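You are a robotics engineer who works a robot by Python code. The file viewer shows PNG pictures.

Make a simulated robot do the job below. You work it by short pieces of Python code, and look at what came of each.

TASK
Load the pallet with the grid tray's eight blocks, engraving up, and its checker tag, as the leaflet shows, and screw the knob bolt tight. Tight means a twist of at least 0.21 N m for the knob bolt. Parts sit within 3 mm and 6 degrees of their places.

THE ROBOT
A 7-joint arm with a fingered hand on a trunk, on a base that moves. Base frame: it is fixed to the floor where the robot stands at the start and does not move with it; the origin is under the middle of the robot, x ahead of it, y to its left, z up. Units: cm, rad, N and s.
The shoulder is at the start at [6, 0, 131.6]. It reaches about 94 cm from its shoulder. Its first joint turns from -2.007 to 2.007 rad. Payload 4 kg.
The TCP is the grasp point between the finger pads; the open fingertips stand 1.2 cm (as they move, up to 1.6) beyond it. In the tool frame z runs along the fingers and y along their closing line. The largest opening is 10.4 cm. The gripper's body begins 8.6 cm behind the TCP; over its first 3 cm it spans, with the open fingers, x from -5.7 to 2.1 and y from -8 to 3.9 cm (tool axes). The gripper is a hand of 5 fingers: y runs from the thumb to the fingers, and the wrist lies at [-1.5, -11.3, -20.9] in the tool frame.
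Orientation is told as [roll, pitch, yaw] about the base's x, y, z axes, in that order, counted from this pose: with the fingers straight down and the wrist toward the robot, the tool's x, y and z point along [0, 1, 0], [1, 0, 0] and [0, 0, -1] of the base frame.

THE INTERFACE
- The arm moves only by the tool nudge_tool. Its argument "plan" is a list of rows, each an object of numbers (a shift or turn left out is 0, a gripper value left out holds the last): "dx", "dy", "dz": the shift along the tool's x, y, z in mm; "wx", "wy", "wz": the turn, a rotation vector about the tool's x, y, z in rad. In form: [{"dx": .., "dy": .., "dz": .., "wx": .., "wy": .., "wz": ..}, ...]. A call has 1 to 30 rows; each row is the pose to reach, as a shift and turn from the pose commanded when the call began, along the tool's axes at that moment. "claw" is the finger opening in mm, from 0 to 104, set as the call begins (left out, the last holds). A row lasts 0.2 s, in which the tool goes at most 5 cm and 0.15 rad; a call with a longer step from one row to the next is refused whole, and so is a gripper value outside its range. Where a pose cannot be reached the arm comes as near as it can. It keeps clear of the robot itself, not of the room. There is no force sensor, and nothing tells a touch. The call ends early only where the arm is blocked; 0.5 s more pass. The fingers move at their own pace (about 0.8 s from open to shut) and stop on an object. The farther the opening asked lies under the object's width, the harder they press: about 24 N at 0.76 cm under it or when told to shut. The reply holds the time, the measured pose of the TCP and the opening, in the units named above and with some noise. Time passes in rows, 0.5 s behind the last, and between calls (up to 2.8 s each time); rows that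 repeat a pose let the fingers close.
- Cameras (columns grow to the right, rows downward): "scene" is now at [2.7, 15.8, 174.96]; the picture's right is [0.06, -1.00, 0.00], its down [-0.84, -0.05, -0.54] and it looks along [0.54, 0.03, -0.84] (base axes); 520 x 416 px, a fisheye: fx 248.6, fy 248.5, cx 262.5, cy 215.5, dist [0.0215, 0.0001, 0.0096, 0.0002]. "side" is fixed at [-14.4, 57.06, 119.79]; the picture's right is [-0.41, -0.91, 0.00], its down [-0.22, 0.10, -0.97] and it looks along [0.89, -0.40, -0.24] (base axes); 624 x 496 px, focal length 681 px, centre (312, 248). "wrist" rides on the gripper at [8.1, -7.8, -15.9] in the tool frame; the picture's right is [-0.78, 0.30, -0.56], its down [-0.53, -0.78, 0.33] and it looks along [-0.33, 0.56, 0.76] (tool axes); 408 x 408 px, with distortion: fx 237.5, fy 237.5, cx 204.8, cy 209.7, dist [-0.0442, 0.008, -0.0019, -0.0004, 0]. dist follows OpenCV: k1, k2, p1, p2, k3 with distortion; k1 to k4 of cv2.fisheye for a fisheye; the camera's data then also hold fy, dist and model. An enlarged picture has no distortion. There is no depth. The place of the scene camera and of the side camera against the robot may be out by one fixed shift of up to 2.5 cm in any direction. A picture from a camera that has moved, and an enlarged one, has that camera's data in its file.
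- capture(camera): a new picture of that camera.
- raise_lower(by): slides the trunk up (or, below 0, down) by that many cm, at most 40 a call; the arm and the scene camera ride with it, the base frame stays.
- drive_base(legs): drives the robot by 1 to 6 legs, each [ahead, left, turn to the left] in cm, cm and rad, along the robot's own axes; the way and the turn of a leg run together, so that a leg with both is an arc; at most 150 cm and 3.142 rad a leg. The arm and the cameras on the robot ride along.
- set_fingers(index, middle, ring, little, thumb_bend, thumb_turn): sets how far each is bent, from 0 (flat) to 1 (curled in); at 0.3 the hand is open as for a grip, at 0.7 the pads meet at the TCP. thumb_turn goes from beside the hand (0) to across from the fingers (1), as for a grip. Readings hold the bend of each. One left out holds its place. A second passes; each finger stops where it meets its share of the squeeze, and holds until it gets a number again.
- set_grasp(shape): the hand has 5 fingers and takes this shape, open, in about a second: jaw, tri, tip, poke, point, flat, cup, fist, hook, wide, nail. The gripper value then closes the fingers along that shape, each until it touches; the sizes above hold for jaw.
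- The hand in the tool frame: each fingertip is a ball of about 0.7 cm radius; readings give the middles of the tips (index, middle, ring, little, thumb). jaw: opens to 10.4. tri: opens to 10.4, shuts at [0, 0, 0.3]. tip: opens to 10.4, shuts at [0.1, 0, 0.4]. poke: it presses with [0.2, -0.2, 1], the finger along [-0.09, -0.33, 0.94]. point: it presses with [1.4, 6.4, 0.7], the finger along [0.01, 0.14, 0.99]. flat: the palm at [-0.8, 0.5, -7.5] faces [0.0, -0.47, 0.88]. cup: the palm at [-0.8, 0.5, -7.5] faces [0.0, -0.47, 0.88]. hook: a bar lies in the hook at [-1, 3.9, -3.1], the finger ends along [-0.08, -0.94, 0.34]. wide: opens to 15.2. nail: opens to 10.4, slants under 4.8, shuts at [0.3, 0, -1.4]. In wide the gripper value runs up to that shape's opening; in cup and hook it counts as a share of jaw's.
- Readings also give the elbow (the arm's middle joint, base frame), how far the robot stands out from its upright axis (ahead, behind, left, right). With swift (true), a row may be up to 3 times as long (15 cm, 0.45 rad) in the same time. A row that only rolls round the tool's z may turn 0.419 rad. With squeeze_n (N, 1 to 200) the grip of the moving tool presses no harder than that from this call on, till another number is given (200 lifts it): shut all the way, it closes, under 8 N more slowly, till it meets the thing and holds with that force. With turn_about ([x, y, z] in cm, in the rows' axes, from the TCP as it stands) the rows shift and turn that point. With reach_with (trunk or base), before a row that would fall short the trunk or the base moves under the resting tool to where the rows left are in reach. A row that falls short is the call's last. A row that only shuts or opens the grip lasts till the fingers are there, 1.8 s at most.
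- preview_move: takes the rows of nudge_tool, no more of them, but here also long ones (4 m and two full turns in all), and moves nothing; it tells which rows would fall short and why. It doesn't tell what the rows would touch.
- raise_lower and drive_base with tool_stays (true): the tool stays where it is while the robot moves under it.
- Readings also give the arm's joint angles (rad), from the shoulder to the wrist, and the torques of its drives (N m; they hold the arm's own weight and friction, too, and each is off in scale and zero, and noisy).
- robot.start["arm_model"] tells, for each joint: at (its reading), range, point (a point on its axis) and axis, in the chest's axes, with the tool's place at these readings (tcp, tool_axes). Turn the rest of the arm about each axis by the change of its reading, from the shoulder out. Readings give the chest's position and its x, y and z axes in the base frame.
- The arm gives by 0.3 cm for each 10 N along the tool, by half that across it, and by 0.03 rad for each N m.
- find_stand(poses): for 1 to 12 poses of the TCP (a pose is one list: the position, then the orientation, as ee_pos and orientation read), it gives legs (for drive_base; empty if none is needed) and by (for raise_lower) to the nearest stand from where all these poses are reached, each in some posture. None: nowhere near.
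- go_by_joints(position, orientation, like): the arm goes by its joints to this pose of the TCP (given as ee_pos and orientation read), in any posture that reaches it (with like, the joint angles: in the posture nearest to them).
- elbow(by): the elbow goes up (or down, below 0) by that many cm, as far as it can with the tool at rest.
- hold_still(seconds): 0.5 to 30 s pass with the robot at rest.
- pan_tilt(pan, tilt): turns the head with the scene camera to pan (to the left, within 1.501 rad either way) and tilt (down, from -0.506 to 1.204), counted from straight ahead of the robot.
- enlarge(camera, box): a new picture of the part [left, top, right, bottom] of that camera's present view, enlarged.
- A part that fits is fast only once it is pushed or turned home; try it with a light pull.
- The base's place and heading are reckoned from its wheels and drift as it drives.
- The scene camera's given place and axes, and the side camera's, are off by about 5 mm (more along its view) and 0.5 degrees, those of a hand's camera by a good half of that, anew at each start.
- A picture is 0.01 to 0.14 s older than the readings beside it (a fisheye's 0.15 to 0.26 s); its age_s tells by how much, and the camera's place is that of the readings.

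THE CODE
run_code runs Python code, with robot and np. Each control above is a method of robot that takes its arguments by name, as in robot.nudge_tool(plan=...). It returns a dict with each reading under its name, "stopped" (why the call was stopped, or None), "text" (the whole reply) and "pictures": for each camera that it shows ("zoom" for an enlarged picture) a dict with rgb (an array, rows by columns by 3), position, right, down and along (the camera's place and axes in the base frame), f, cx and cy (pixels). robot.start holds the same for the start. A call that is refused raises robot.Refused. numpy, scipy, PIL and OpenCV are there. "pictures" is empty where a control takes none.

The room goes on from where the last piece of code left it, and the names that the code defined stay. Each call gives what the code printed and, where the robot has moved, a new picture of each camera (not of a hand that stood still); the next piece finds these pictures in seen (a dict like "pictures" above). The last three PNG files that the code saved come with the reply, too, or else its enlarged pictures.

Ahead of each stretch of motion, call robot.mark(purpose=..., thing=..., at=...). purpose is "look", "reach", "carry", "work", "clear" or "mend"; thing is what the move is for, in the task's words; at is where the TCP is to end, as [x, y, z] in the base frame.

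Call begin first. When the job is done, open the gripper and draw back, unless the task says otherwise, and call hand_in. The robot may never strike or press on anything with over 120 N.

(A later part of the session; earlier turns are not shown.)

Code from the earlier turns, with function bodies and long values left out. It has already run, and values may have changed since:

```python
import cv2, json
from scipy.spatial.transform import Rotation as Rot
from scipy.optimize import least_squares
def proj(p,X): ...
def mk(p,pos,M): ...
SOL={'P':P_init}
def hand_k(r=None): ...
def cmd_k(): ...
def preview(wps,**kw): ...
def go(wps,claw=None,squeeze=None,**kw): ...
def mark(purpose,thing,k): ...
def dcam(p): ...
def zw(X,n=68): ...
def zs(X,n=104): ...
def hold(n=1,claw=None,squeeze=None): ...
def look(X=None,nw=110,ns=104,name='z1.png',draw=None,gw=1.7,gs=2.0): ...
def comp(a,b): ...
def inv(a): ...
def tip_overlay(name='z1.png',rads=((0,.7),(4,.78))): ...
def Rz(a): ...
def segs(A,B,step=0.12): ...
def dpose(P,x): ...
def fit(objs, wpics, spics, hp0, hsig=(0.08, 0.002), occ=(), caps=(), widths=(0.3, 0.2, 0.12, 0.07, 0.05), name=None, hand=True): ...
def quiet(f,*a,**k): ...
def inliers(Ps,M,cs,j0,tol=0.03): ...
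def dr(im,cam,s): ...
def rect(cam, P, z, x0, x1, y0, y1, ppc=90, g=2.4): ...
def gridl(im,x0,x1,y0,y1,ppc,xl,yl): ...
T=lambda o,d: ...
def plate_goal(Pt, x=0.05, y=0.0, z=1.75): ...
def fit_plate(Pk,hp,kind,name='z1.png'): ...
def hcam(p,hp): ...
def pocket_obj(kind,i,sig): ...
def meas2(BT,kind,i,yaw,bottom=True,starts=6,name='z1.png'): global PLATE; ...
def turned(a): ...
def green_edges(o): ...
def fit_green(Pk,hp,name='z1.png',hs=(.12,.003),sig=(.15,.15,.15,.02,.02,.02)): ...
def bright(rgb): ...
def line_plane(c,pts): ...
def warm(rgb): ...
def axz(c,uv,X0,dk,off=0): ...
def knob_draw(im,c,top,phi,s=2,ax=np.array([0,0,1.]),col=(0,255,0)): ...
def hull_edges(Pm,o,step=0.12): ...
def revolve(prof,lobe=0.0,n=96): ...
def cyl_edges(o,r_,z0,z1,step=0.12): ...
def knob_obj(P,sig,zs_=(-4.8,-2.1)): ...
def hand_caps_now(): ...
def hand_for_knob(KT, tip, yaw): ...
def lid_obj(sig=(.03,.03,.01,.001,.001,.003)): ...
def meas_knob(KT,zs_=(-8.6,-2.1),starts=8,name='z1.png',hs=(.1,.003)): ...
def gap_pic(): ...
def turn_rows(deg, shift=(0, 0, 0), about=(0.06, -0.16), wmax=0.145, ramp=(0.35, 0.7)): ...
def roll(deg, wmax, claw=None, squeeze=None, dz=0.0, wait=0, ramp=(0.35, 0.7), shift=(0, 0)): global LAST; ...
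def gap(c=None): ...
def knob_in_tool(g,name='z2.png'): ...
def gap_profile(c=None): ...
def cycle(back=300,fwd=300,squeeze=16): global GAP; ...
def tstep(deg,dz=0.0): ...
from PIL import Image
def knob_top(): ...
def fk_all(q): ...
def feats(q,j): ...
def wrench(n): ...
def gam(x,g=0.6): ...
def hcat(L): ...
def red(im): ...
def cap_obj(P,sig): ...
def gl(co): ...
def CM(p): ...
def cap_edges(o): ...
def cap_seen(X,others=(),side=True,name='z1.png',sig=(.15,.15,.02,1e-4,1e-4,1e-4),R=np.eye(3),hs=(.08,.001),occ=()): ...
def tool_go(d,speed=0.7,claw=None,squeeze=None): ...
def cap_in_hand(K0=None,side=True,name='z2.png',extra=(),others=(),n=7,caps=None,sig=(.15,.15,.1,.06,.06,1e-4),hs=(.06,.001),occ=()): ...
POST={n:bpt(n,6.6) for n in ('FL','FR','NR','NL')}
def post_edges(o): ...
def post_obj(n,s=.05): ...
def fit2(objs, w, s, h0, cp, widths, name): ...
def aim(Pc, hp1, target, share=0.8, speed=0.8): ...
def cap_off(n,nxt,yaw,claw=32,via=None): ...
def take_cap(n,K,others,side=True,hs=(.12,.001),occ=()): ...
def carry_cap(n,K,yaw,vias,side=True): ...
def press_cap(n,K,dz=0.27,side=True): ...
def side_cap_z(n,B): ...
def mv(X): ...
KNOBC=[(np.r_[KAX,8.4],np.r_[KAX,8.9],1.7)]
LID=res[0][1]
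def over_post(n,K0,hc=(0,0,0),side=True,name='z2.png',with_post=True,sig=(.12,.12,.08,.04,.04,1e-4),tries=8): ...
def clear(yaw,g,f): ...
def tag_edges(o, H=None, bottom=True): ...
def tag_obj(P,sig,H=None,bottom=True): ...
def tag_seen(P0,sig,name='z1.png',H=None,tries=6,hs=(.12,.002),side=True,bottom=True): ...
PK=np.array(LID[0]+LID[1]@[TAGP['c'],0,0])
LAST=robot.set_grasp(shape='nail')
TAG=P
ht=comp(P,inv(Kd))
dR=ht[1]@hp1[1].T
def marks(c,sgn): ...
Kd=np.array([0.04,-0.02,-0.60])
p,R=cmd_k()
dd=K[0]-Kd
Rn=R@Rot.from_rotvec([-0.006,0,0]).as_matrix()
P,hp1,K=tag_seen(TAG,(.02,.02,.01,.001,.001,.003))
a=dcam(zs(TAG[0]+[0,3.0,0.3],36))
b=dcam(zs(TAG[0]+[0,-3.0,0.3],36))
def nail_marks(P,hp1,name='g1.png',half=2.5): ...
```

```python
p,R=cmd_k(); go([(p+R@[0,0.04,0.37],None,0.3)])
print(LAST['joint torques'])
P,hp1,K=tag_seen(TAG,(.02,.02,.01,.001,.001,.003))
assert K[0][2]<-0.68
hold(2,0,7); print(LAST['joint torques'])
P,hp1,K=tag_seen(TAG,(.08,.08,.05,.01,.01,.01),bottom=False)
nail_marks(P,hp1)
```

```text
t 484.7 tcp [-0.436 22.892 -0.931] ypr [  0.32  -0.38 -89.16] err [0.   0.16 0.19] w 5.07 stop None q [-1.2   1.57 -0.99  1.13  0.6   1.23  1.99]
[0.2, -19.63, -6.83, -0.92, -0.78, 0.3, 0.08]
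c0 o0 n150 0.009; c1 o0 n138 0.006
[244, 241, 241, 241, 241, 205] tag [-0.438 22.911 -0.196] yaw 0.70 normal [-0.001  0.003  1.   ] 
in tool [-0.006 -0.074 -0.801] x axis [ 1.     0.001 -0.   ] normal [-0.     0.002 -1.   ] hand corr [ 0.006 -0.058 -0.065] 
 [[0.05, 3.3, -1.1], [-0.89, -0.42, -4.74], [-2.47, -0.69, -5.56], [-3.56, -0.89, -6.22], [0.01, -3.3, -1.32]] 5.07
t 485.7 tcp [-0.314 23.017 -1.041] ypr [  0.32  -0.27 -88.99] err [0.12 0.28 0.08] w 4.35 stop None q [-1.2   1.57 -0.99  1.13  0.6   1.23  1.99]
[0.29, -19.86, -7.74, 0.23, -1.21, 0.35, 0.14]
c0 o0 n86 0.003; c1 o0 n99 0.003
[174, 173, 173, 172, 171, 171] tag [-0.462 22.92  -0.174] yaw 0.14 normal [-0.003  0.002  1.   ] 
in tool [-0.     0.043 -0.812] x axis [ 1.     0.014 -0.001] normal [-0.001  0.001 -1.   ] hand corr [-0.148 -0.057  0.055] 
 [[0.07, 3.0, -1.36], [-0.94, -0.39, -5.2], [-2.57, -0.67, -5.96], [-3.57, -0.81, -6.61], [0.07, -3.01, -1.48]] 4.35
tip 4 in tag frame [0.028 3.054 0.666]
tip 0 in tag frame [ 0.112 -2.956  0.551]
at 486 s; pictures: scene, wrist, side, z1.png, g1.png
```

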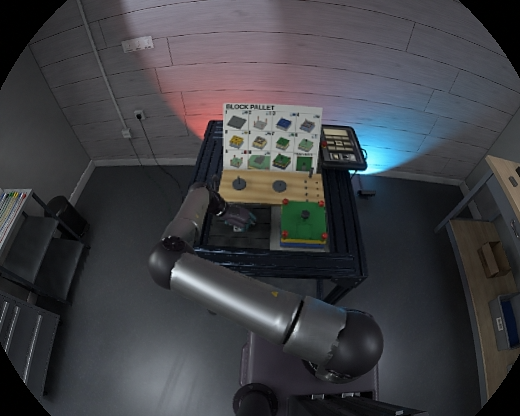

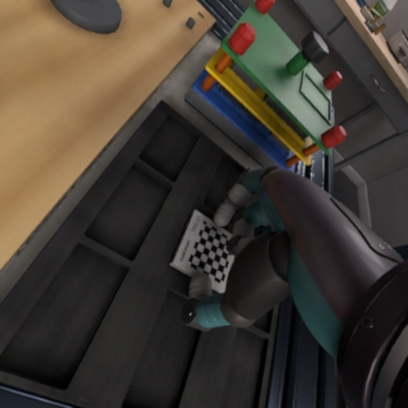

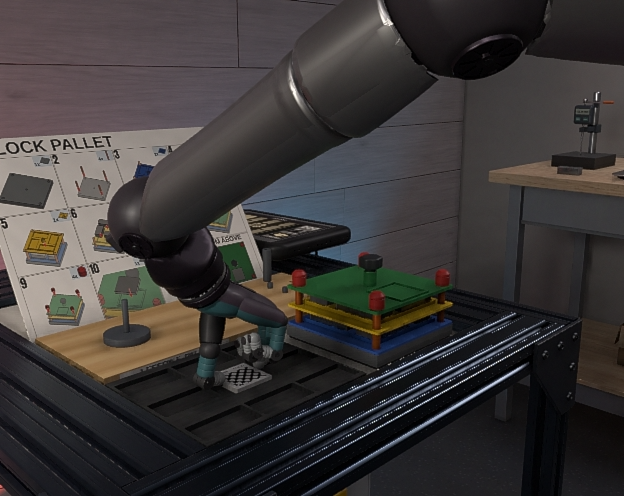

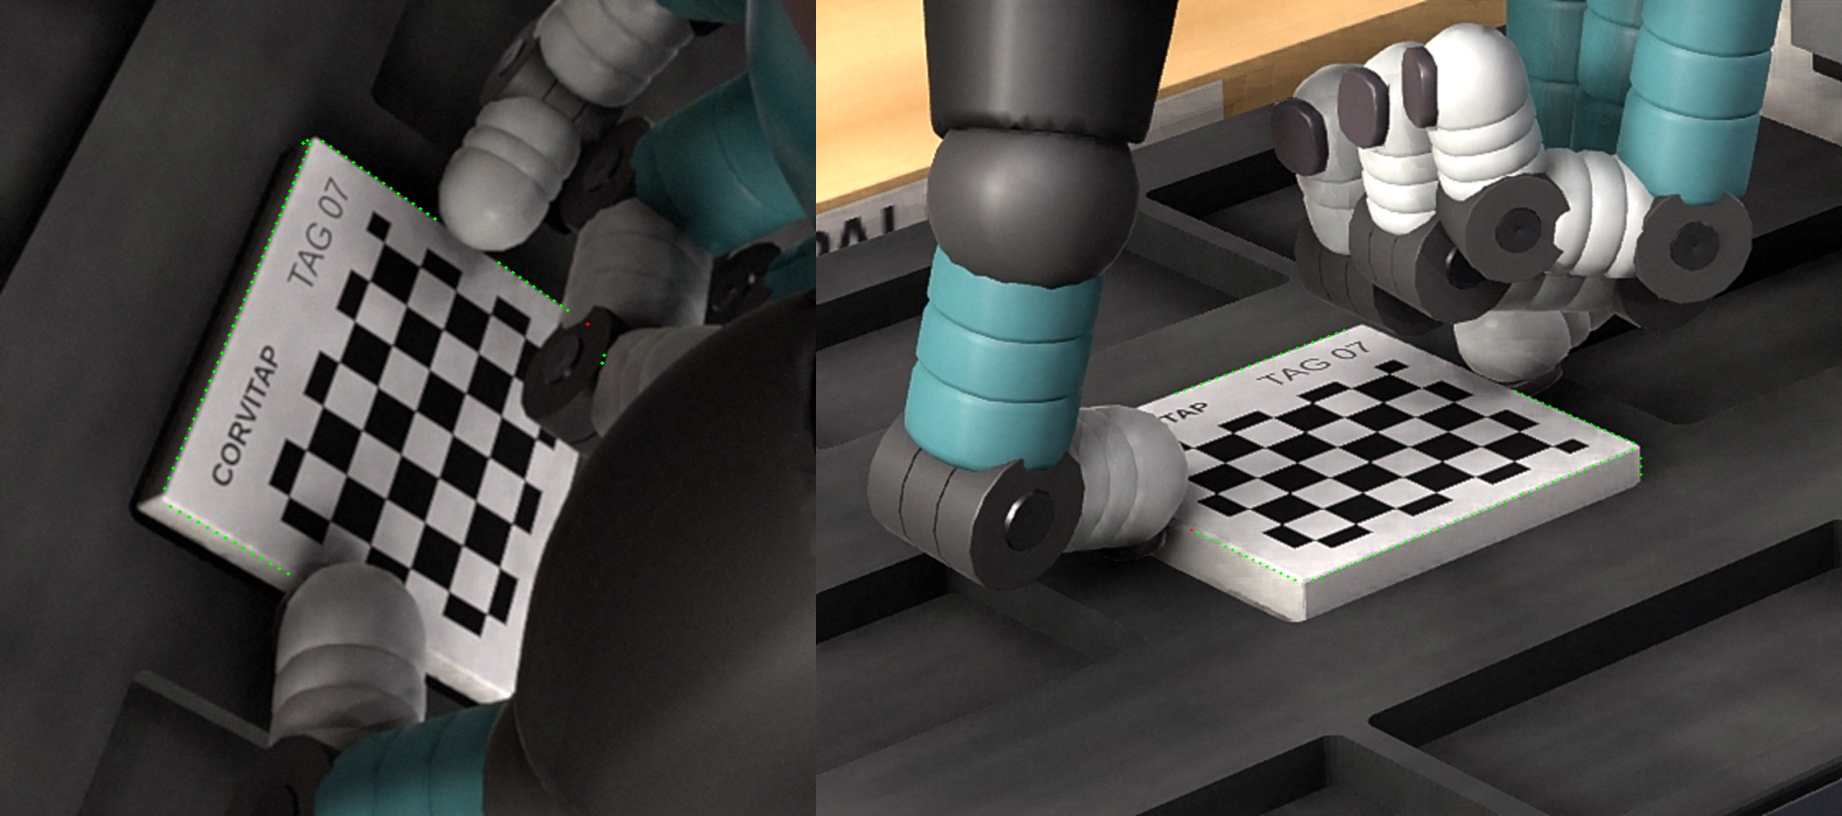

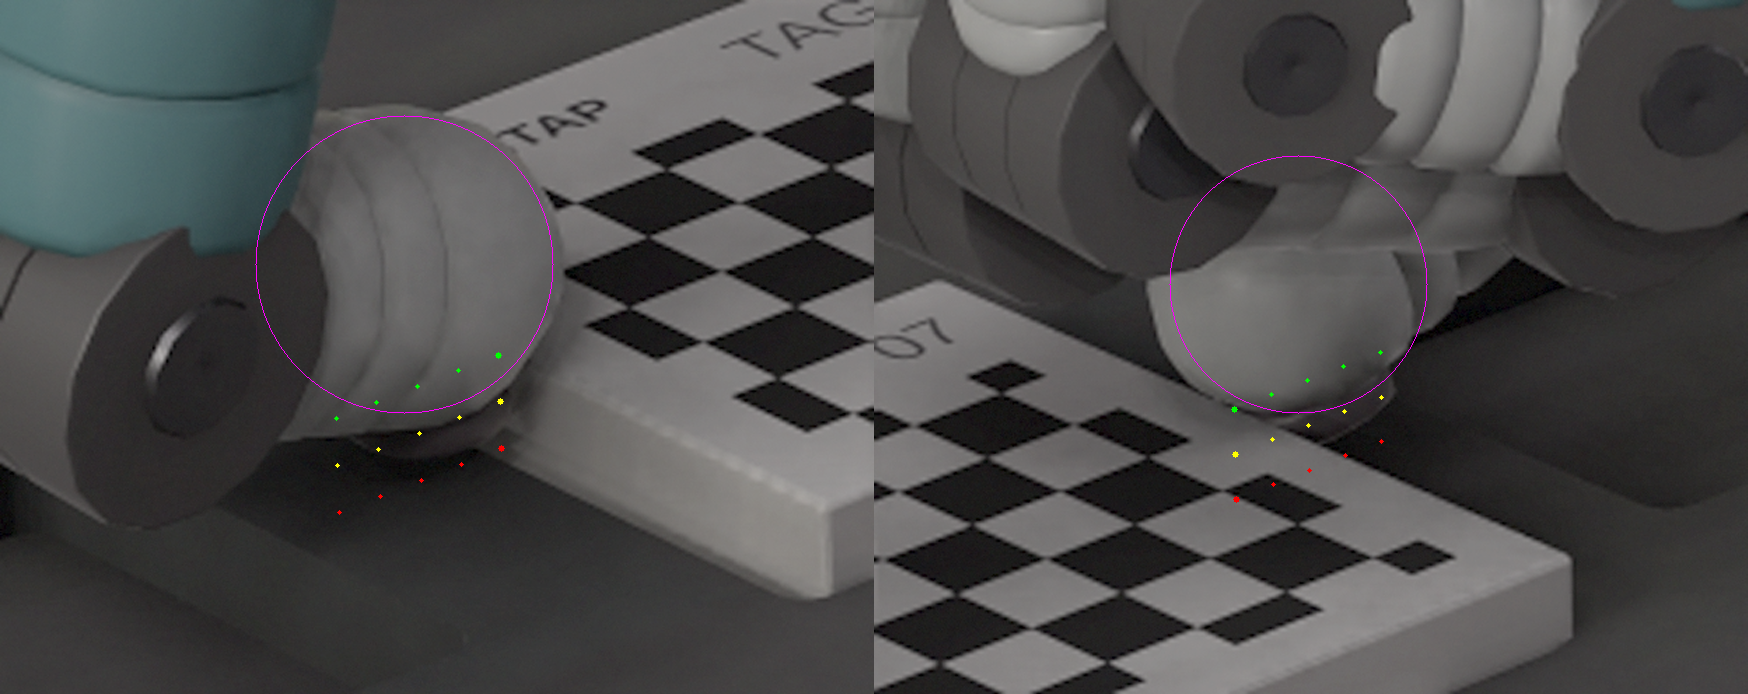

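```python
mark('carry','checker tag',PK+[0,0,0.3])
p,R=cmd_k(); go([(p+[0,0,0.8],None,0.4)])
P,hp1,K=tag_seen(comp(hand_k(),K),(.1,.1,.15,.04,.04,.02),bottom=False)
nail_marks(P,hp1)
```

```text
t 486.6 tcp [-0.369 22.984 -0.201] ypr [  0.32  -0.38 -88.99] err [0.07 0.25 0.12] w 4.35 stop None q [-1.2   1.55 -1.    1.14  0.6   1.23  1.98]
c0 o0 n76 0.004; c1 o0 n76 0.002
[126, 125, 123, 121, 120, 119] tag [-0.309 22.983  0.504] yaw 0.46 normal [-0.047 -0.003  0.999] 
in tool [ 0.181 -0.08  -0.638] x axis [ 0.999  0.008 -0.046] normal [-0.046  0.007 -0.999] hand corr [-0.119 -0.087  0.067] 
 [[0.07, 3.0, -1.36], [-0.92, -0.25, -5.85], [-2.48, -0.61, -6.48], [-3.73, -0.56, -7.07], [0.06, -2.9, -1.38]] 4.35
tip 4 in tag frame [-0.11   2.825  0.726]
tip 0 in tag frame [-0.052 -3.075  0.749]
at 487 s; pictures: scene, wrist, side, z1.png, g1.png
```

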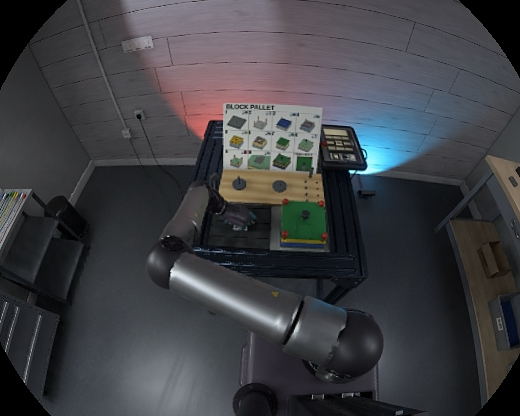

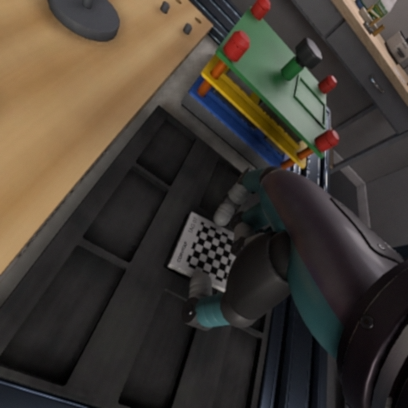

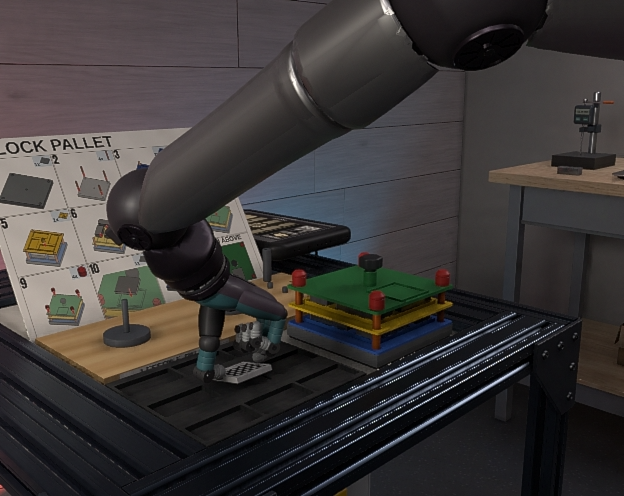

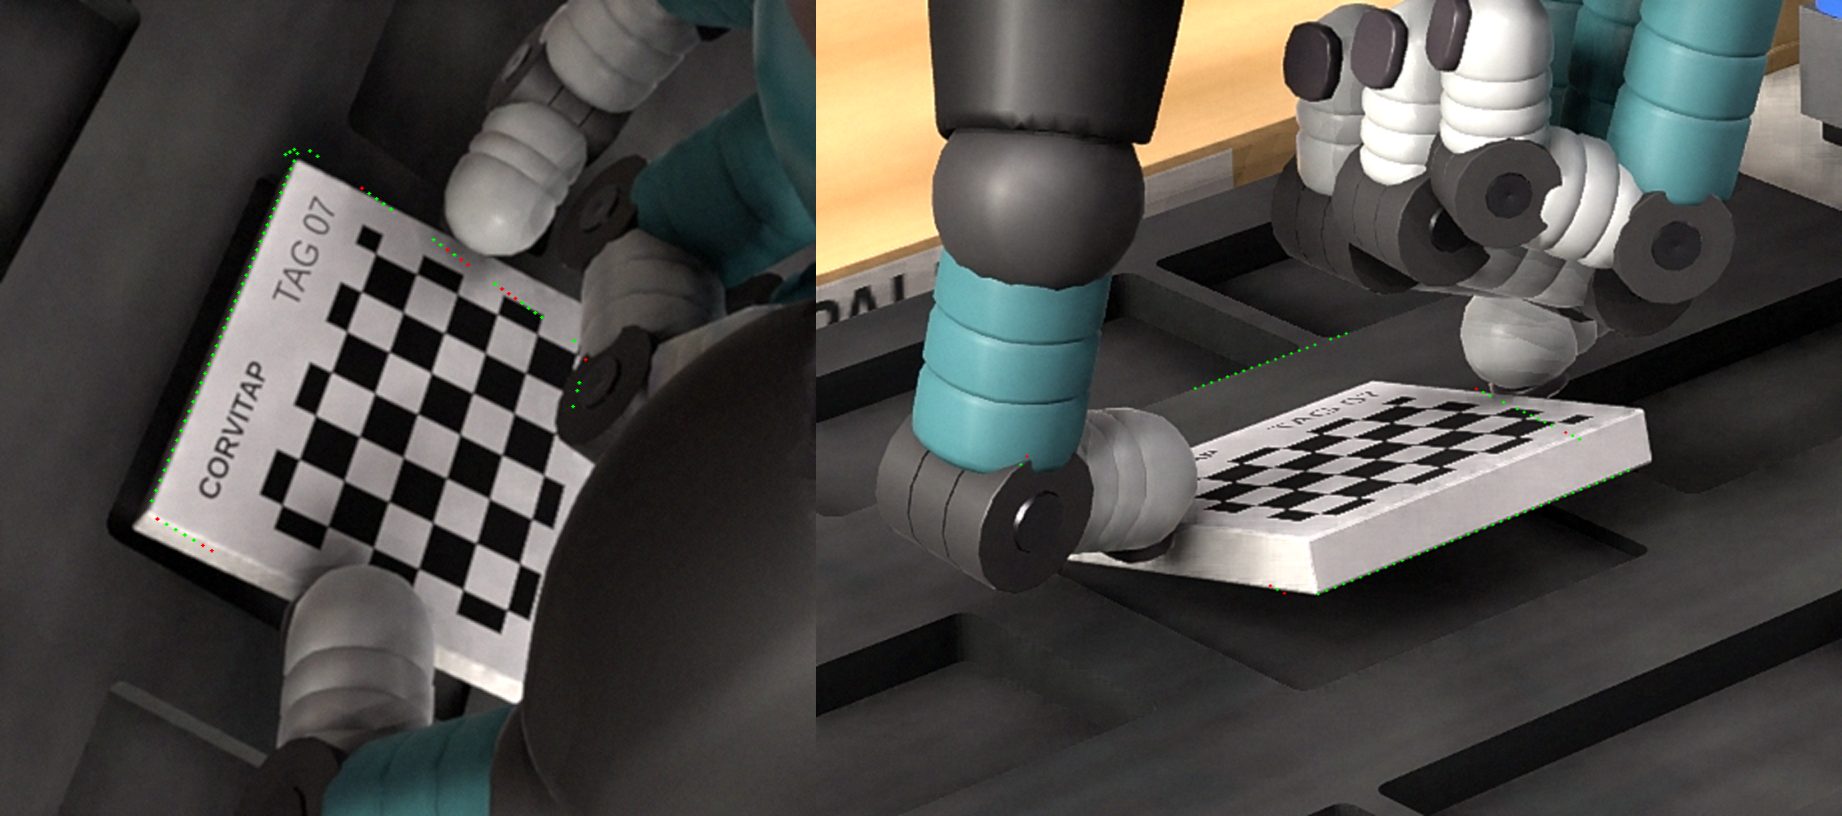

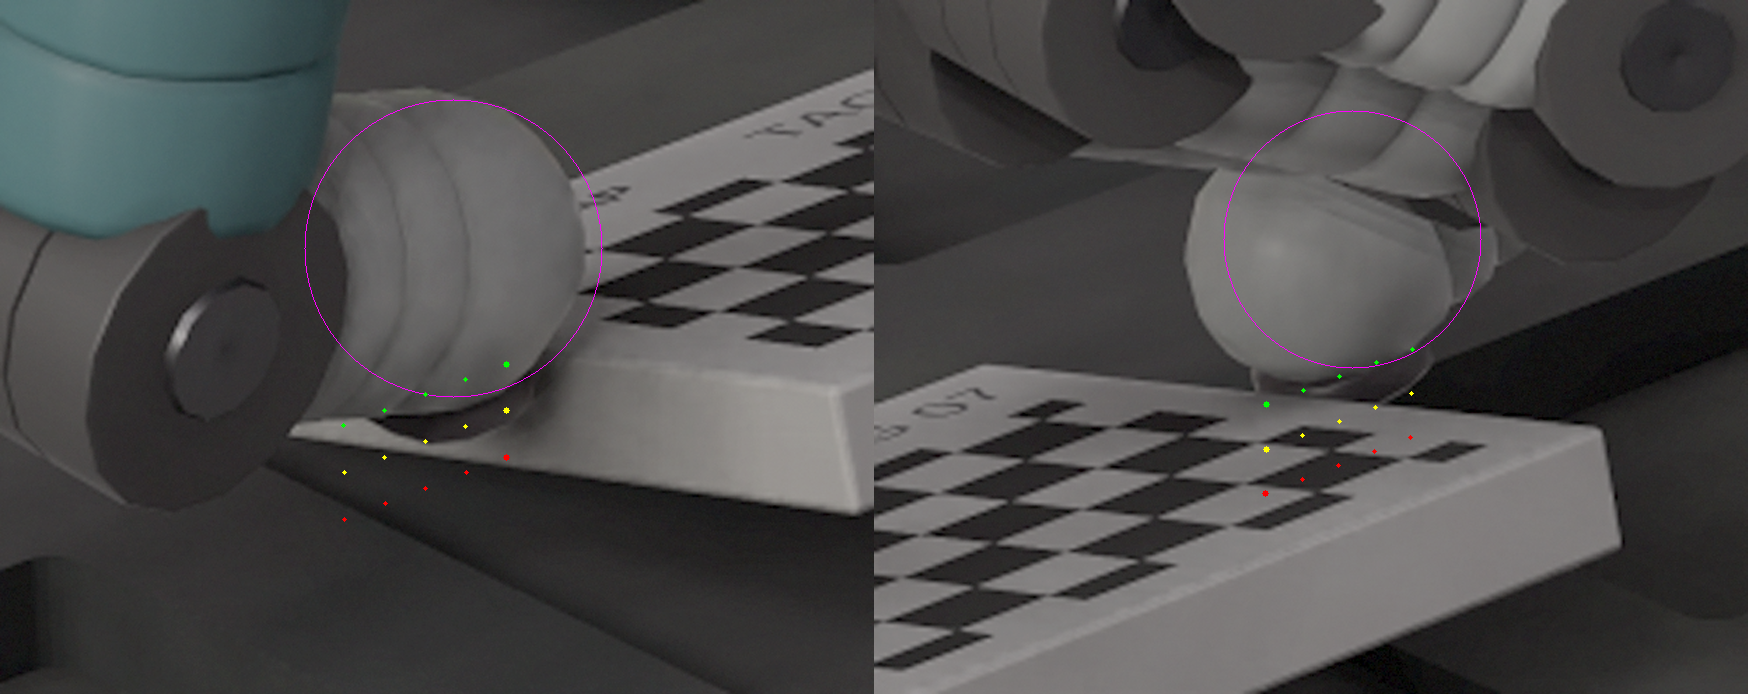

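```python
hcur=(hand_k()[0]+[-0.05,-0.09,0.02],hand_k()[1])
w=[zw(TAG[0]+[0,0,.6],120)]; s=[zs(TAG[0]+[0,0,1.],104)]; res=[]
occ_mid=[(hcur[0]+hcur[1]@np.array(a),hcur[0]+hcur[1]@np.array(b),r_) for a,b,r_ in [((0,-3,-1.4),(0,-5,-1.4),1.1),((0,3,-1.4),(0,4.5,-2),.9),((-1,2.5,-3.5),(-1,0,-3.8),1.1)]]
for tl in (10,14,18,22):
  for dz in (0.55,0.7,0.85):
    P0=(TAG[0]+[0.05,0,dz],Rot.from_rotvec([0,np.radians(tl),0]).as_matrix()@TAG[1])
    Ps,h1,M,cs=quiet(fit,[tag_obj(P0,(.2,.2,.2,.05,.1,.03),0.7)],w,s,hcur,hsig=(.1,.002),caps=occ_mid); res.append((inliers(Ps,M,cs,0),Ps[0],h1))
res.sort(key=lambda t:-t[0]); print([int(r[0]) for r in res]); _,P,hp1=res[0]
for H in (0.65,0.7,0.75,0.8):
    Ps,h1,M,cs=fit([tag_obj(P,(.2,.2,.2,.05,.1,.03),H)],w,s,hp1,hsig=(.1,.002),caps=occ_mid,widths=(.1,.06,.05),name='z1.png' if H==0.7 else None); print(H,int(inliers(Ps,M,cs,0)))
    if H==0.7: Pn,hn=Ps[0],h1
P,hp1=Pn,hn; K=comp(inv(hp1),P)
print('tag',P[0],'normal',P[1][:,2],'tilt',np.degrees(np.arccos(P[1][2,2])),'in tool',K[0],'hand corr',hp1[0]-hand_k()[0])
for sx in(1,-1):
    for sy in (1,-1): print(sx,sy,P[0]+P[1]@[2.5*sx,2.5*sy,-0.7])
nail_marks(P,hp1)
```

```text
[194, 193, 193, 191, 191, 190, 189, 189, 189, 165, 154, 122]
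c0 o0 n119 0.014; c1 o0 n141 0.009
0.65 190
c0 o0 n123 0.011; c1 o0 n141 0.013
0.7 195
c0 o0 n87 0.004; c1 o0 n140 0.008
0.75 178
c0 o0 n88 0.005; c1 o0 n149 0.008
0.8 188
tag [-0.478 22.696  0.426] normal [ 0.317 -0.005  0.949] tilt 18.454895692794278 in tool [-0.036  0.224 -0.648] hand corr [-0.076 -0.067 -0.022]
1 1 [ 1.658 25.217 -1.013]
1 -1 [ 1.685 20.217 -1.046]
-1 1 [-3.085 25.181  0.57 ]
-1 -1 [-3.058 20.181  0.537]
tip 4 in tag frame [-0.163  3.133  0.679]
tip 0 in tag frame [-0.107 -2.767  0.748]
at 487 s; pictures: z1.png, g1.png
```

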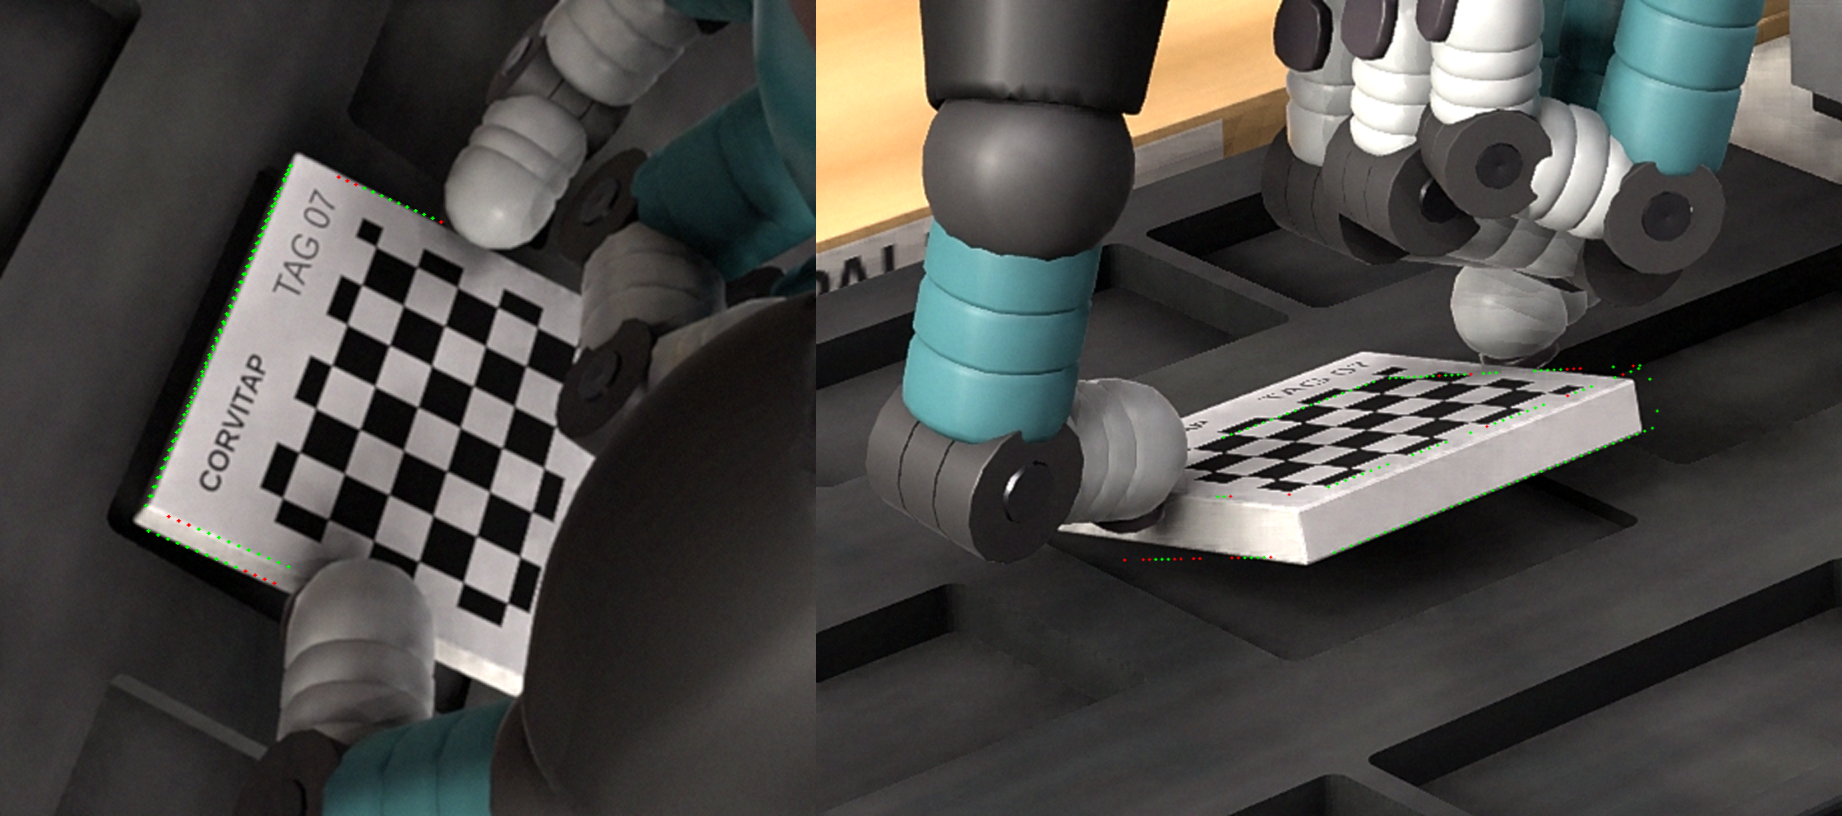

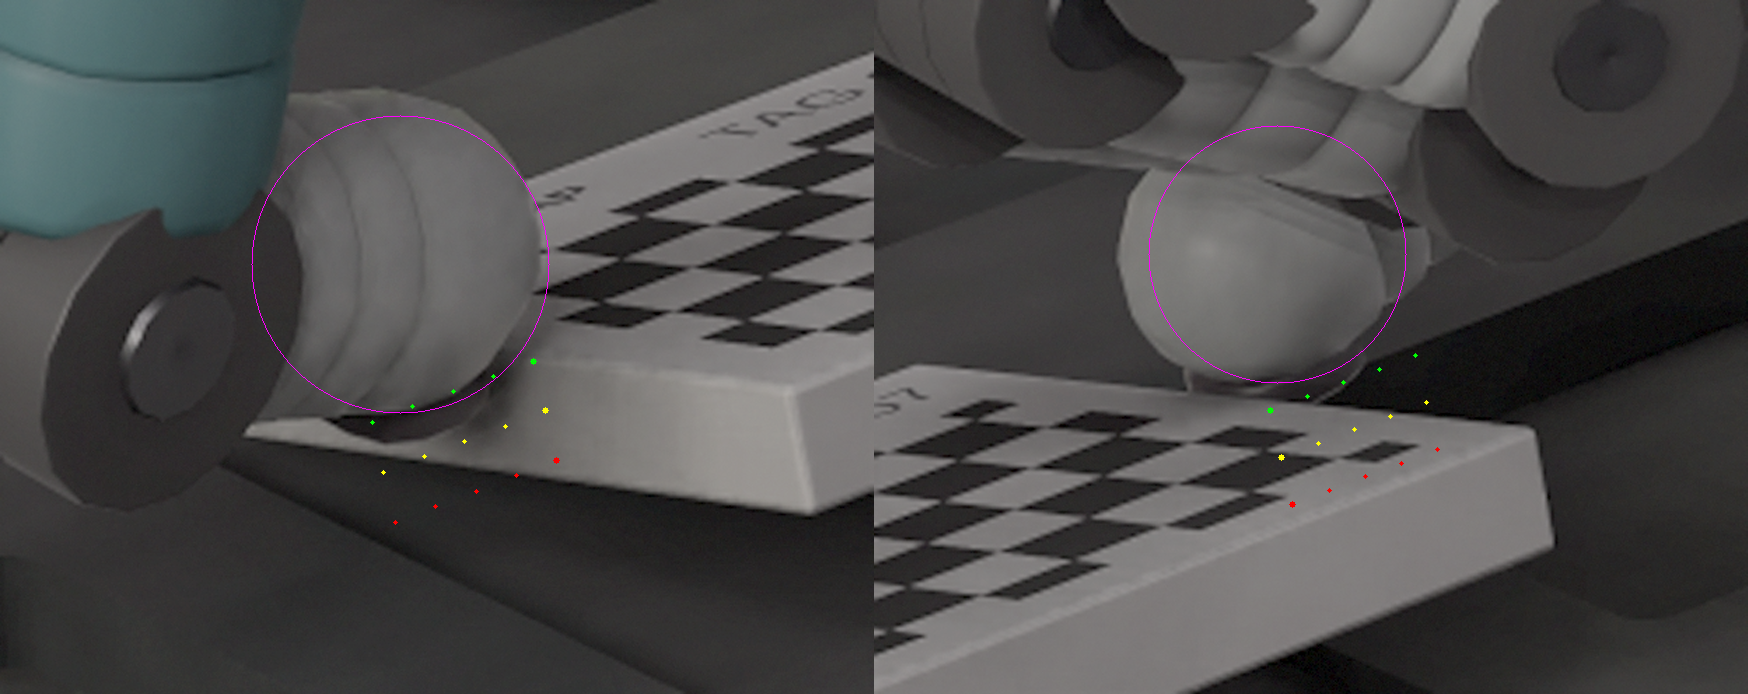

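```python
cw,cs_=cs[0],cs[1]; k_=816/496
obs_s=[((2.5,-2.5,0),(1361,352)),((-2.5,-2.5,0),(1635,379)),((-2.5,-2.5,1),(1644,430)),((-2.5,2.5,0),(1298,507)),((-2.5,2.5,1),(1308,565))]
obs_w=[((2.5,-2.5,0),(296,152)),((2.5,2.5,0),(148,506)),((-2.5,2.5,1),(521,697))]
def f_(x):
    Pp=dpose(P,x[:6]); a,Rr=dpose(hcur,np.r_[x[7:10],0,0,0]); c=mk(w[0],a+Rr@SOL['wp'],Rr@SOL['wm']); e=[]
    for l,u in obs_s: e+=list(proj(cs_,Pp[0]+Pp[1]@[l[0],l[1],-l[2]*x[6]])*k_-[u[0]-816,u[1]])
    for l,u in obs_w: e+=list(proj(c,Pp[0]+Pp[1]@[l[0],l[1],-l[2]*x[6]])*2-u)
    return np.r_[e,x[7:10]/0.05]
so=least_squares(f_,np.r_[np.zeros(6),.7,0,0,0]); print(so.fun.round(1),so.x[6:])
P=dpose(P,so.x[:6]); hp1=dpose(hcur,np.r_[so.x[7:10],0,0,0]); K=comp(inv(hp1),P)
print('tag',P[0],'normal',P[1][:,2],'tilt',np.degrees(np.arccos(P[1][2,2])),'yaw',np.degrees(np.arctan2(-P[1][0,1],P[1][1,1])),'in tool',K[0])
for sx in(1,-1):
    for sy in (1,-1): print(sx,sy,P[0]+P[1]@[2.5*sx,2.5*sy,-so.x[6]])
nail_marks(P,hp1)
im=rect(mk(w[0],hp1[0]+hp1[1]@SOL['wp'],hp1[1]@SOL['wm']),P,0,-2.8,2.8,-2.8,2.8,120,1.4); im2=rect(cs_,P,0,-2.8,2.8,-2.8,2.8,120,1.4)
Image.fromarray(hcat([gridl(i,-2.8,2.8,-2.8,2.8,120,np.arange(-2.5,2.6,.5),np.arange(-2.5,2.6,.5)) for i in(im,im2)])).save('g2.png')
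```

```text
[ 0.4  0.   0.3 -1.   0.2  1.3 -0.   0.9 -0.4 -1.3  0.1 -1.  -0.2  1.3 -0.2 -0.3  1.1  1.4 -0.3] [ 0.63   0.056  0.072 -0.014]
tag [-0.348 22.841  0.521] normal [ 0.223 -0.004  0.975] tilt 12.914221803602347 yaw 0.5402970438795967 in tool [ 0.014  0.13  -0.715]
1 1 [ 1.924 25.37  -0.635]
1 -1 [ 1.971 20.37  -0.669]
-1 1 [-2.949 25.317  0.482]
-1 -1 [-2.902 20.317  0.448]
tip 4 in tag frame [-0.117  3.037  0.619]
tip 0 in tag frame [-0.078 -2.862  0.678]
at 487 s; pictures: g1.png, g2.png
```

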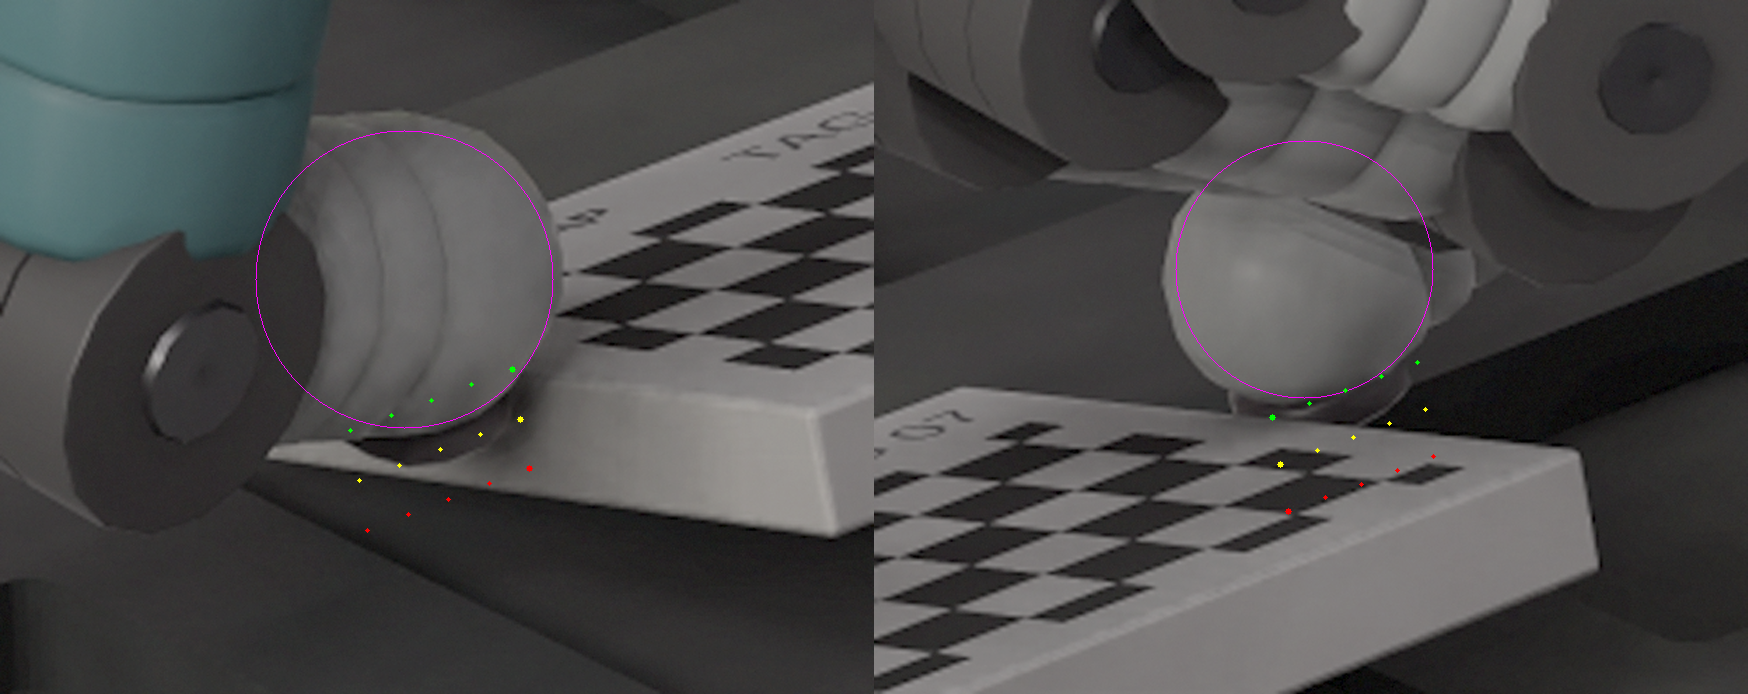

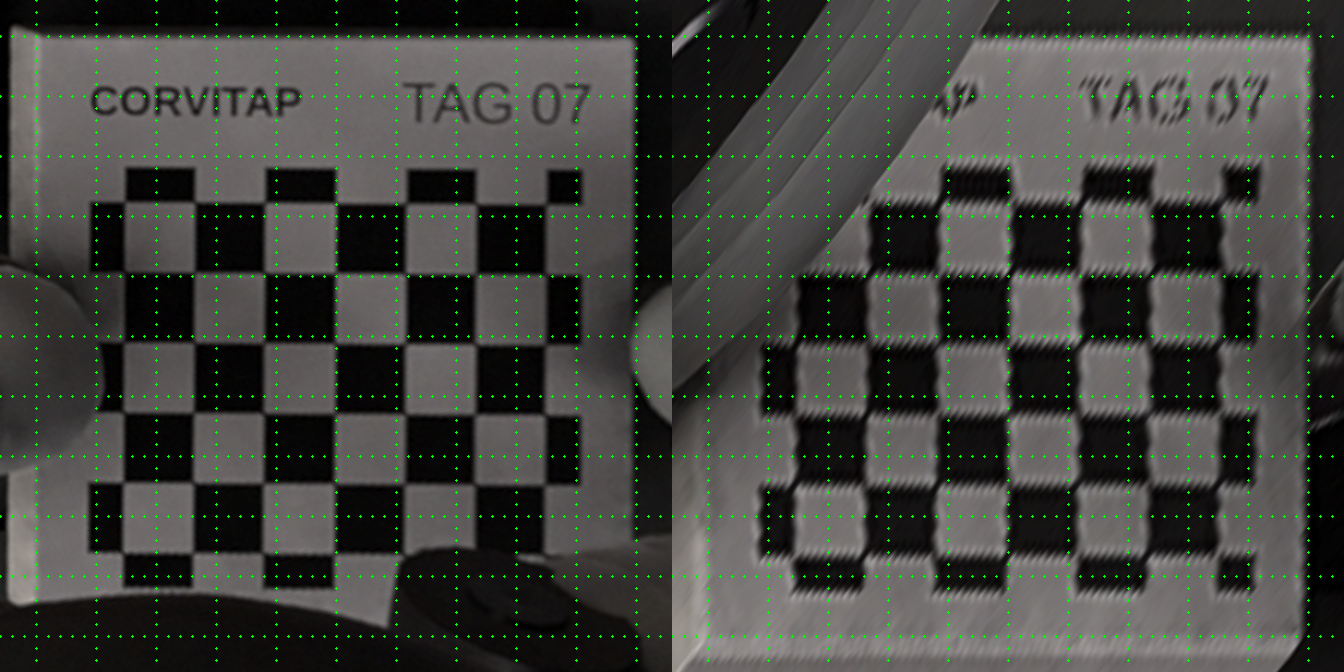

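```python
TH=0.63
_y=1.758-0.586*np.arange(7); _x=1.108-0.585*np.arange(6); _E=[]
for y_ in _y:
    for x_ in _x[:-1]: _E.append(segs((x_-.17,y_,0),(x_-.42,y_,0)))
for x_ in _x:
    for y_ in _y[:-1]: _E.append(segs((x_,y_-.17,0),(x_,y_-.42,0)))
CHK=(np.vstack([e[0] for e in _E]),np.vstack([e[1] for e in _E]))
def tag2(P,sig,bottom=True):
    def ed(o):
        X,Tn=tag_edges(o,TH,bottom); return np.vstack([X,CHK[0]]),np.vstack([Tn,CHK[1]])
    return dict(pose=P,sig=np.array(sig,float),edges=ed,box=((-2.53,-2.53,-TH),(2.53,2.53,0.02)),wide=0.8)
def nail_caps(hp): return [(hp[0]+hp[1]@np.array(a),hp[0]+hp[1]@np.array(b),r_) for a,b,r_ in [((0,-3,-1.4),(0,-5,-1.4),1.1),((0,-5,-1.4),(0,-4.3,-5),1.2),((0,3,-1.4),(0,4.5,-2),.85),((-1,2.5,-3.5),(-1,0,-3.8),1.1)]]
Ps,h1,M,cs=fit([tag2(P,(.1,.1,.1,.03,.03,.02))],w,s,hp1,hsig=(.08,.002),caps=nail_caps(hp1),widths=(.15,.1,.06,.05))
P,hp1=Ps[0],h1; KTAG=comp(inv(hp1),P); print(P[0],P[1][:,2],KTAG[0],KTAG[1][:,2],hp1[0]-hand_k()[0])
piv=np.array([0,0,-0.2])   # the nails' line in the tag's frame
lyaw=np.degrees(np.arctan2(LID[1][1,0],LID[1][0,0]))-180; tyaw=np.degrees(np.arctan2(-P[1][0,1],P[1][1,1])); print(lyaw,tyaw)
p,R=cmd_k(); dR=Rz(np.radians(lyaw-tyaw)); off=dR@(P[0]+P[1]@piv-hp1[0])
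gh=np.r_[PK[:2]+[0.03,0]-off[:2],6.75]; print(gh,'cmd-real',p-hp1[0])
mark('carry','checker tag',np.r_[gh[:2],5.35])
Rn=dR@R
Wp=[(p+[0,0,1.6],None,0.8),((gh[0]+.6,19,8.6),Rn,2.2),((gh[0]-.1,3,8.8),Rn,2.6),((gh[0]-.1,gh[1],8.3),Rn,1.5),(gh,Rn,1.0)]
preview(Wp,blend=1.2,acc=0.8); go(Wp,blend=1.2,acc=0.8)
print(LAST['fingertips'],LAST['width'])
look(PK+[0,0,1.2],150,104)
```

```text
c0 o0 n276 0.007; c1 o0 n339 0.004
[-0.353 22.845  0.522] [ 0.222 -0.003  0.975] [ 0.017  0.112 -0.718] [ 0.223  0.012 -0.975] [-0.001 -0.031  0.005]
-0.7403398019443443 0.4447814497629304
[-4.723  0.11   6.75 ] cmd-real [-0.067 -0.219 -0.122]
17 rows every row is in reach
fingertips at the last pose, as now bent (base frame): [[59.8, 9.5, 94.7], [57.7, 12.0, 99.1], [56.1, 11.9, 99.8], [55.0, 11.4, 100.3], [57.8, 14.9, 94.7]]
t 490.5 tcp [-4.809  0.26   6.723] ypr [  0.26  -0.32 -90.36] err [-0.09  0.15 -0.03] w 4.35 stop None q [-1.13  1.28 -1.03  1.84  0.59  0.77  1.52]
[[0.21, 2.88, -1.47], [-0.92, -0.25, -5.85], [-2.54, -0.43, -6.67], [-3.76, -0.49, -7.01], [0.06, -2.9, -1.38]] 4.35
at 490 s; pictures: scene, wrist, side, z1.png
```

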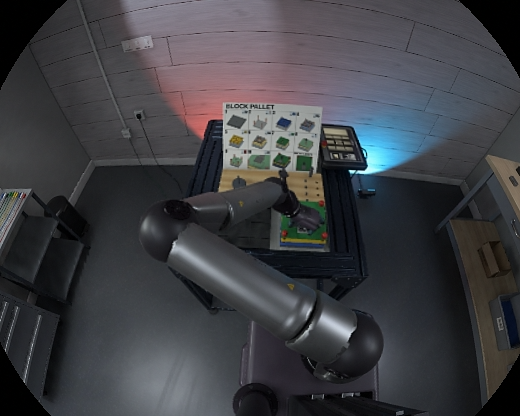

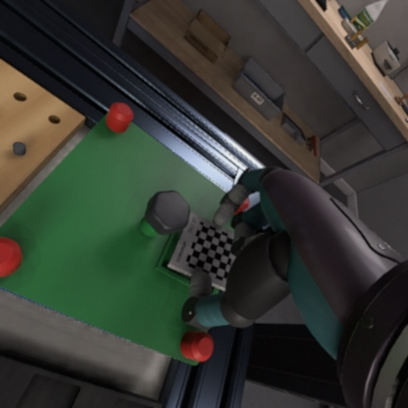

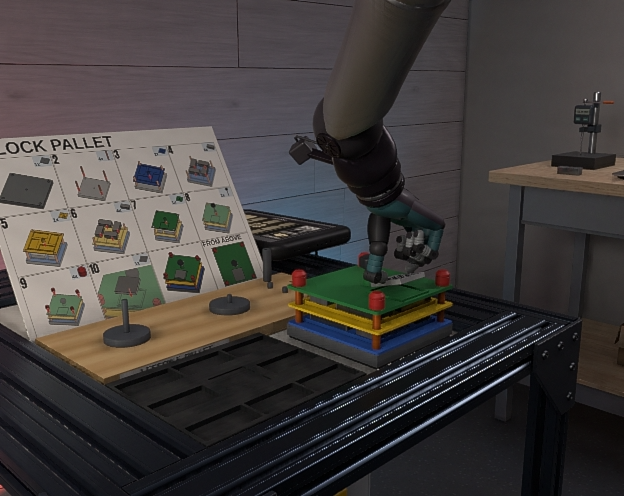

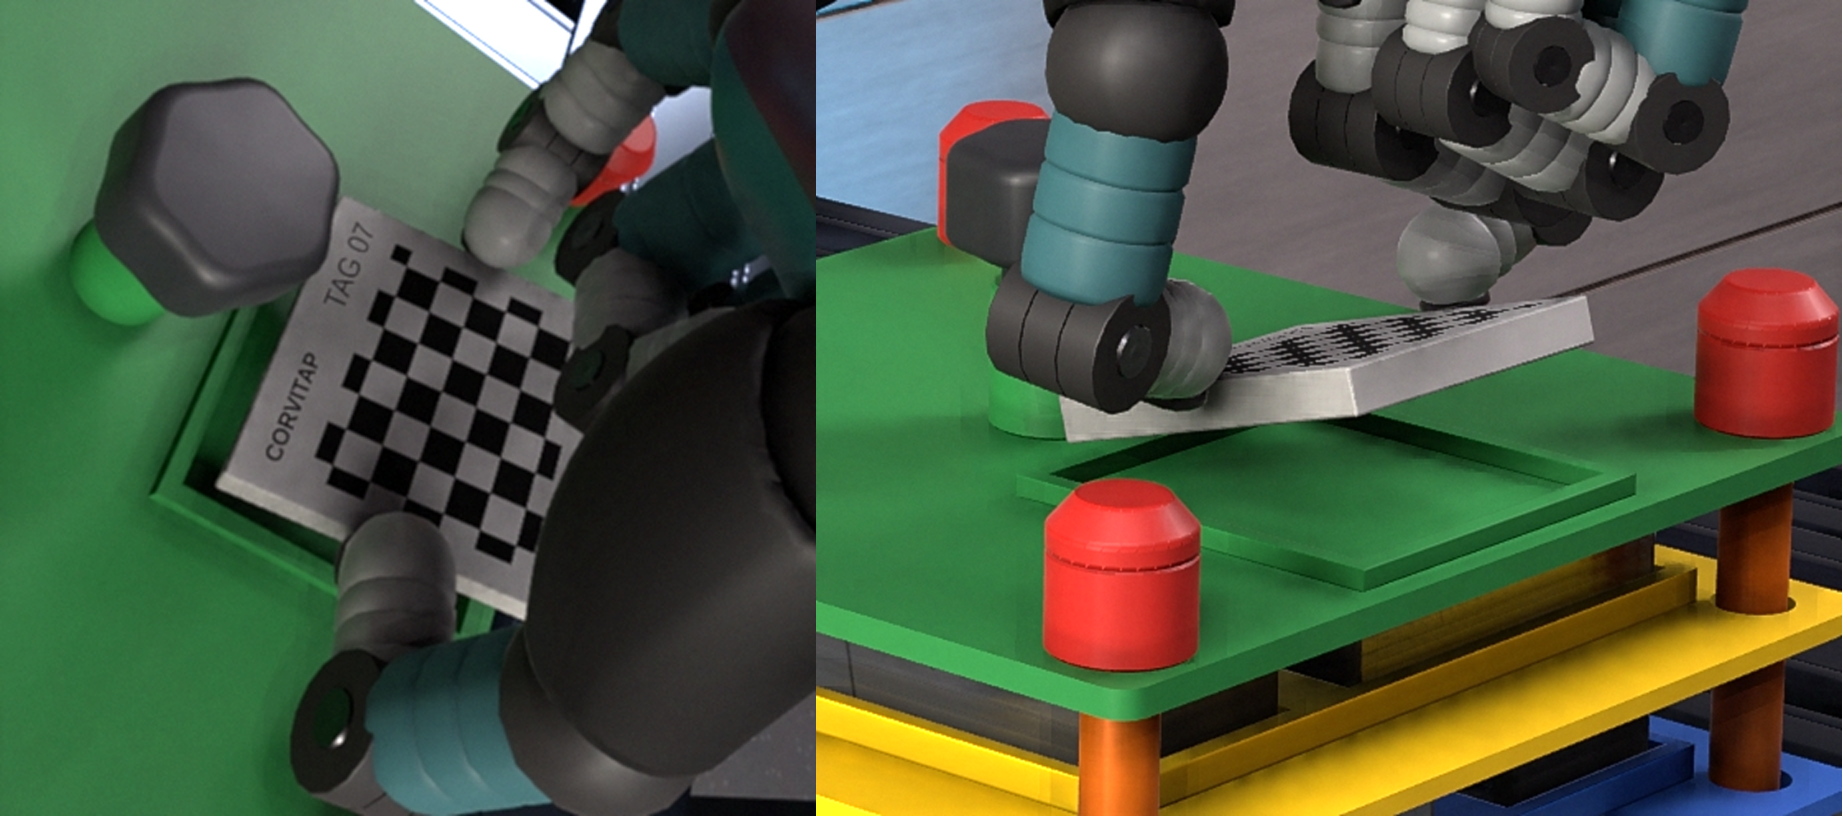

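```python
def over_pocket(K0,tilts=(0,),hc=(0,0,0),name='g1.png',tries=3,sig=(.1,.1,.1,.03,.06,.02)):
    hr=hand_k(); hp0=(hr[0]+hc,hr[1]); rng=np.random.default_rng(4); res=[]
    w=[zw(PK+[0.3,0,1.0],130),zw(np.array([2,0,5.4]),230)]; s=[zs(PK+[0,0,1.0],104)]
    capsl=[(POST[m]-[0,0,.5],POST[m]+[0,0,.2],1.15) for m in POST]+KNOBC
    for tl in tilts:
        Rt=Rot.from_rotvec([0,np.radians(tl),0]).as_matrix(); Kk=comp(K0,(piv-Rt@piv,Rt))
        for k in range(tries):
            h0=hp0 if k==0 else dpose(hp0,np.r_[rng.normal(0,.1,2),rng.normal(0,.06),0,0,0])
            Ps,hp1,M,cs=quiet(fit,[tag2(comp(h0,Kk),sig),lid_obj((.01,.01,.005,.0005,.0005,.001))],w,s,h0,hsig=(.1,.002),caps=capsl+nail_caps(h0),widths=(.25,.15,.1,.06,.05))
            res.append((inliers(Ps,M,cs,0)+inliers(Ps,M,cs,1),Ps,hp1))
    res.sort(key=lambda t:-t[0]); _,Ps,hp1=res[0]
    Ps,hp1,M,cs=fit([tag2(Ps[0],sig),lid_obj((.01,.01,.005,.0005,.0005,.001))],w,s,hp1,hsig=(.08,.002),caps=capsl+nail_caps(hp1),widths=(.07,.05),name='z2.png')
    im=np.array(Image.open('z2.png')); Image.fromarray(np.hstack([im[:,:816],im[:,1632:]])).save(name)
    P=Ps[0]; K=comp(inv(hp1),P); PF=(PK,LID[1]@Rz(np.pi)); L=comp(inv(PF),P)
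    print([int(r[0]) for r in res],'hand corr',hp1[0]-hr[0],'\nin tool',K[0],K[1][:,2],'\nin pocket: pivot',L[0]+L[1]@piv,'normal',L[1][:,2],'yaw %.2f'%np.degrees(np.arctan2(-L[1][0,1],L[1][1,1])))
    for sx in(1,-1): print('  corners',[(L[0]+L[1]@[2.5*sx,2.5*sy,-TH]).round(2) for sy in(1,-1)])
    print('  tips in tag',[(P[1].T@(hp1[0]+hp1[1]@np.array(LAST['fingertips'][j])-P[0])).round(2) for j in(0,4)])
    return P,hp1,K,L
P,hp1,K,L=over_pocket(KTAG,tilts=(3,6,9))
```

```text
c0 o0 n266 0.013; c0 o1 n31 0.006; c1 o0 n268 0.023; c1 o1 n129 0.011; c2 o0 n314 0.008; c2 o1 n162 0.006
[887, 880, 856, 855, 853, 822, 802, 781, 742] hand corr [ 0.048 -0.009  0.113] 
in tool [ 0.025  0.171 -0.665] [ 0.281  0.015 -0.96 ] 
in pocket: pivot [-0.011  0.083  1.877] normal [ 0.281 -0.008  0.96 ] yaw -0.25
  corners [array([2.28, 2.58, 0.78]), array([ 2.26, -2.42,  0.74])]
  corners [array([-2.52,  2.59,  2.18]), array([-2.54, -2.41,  2.15])]
  tips in tag [array([-0.03, -2.7 ,  0.87]), array([-0.19,  3.08,  0.65])]
at 490 s; pictures: g1.png
```

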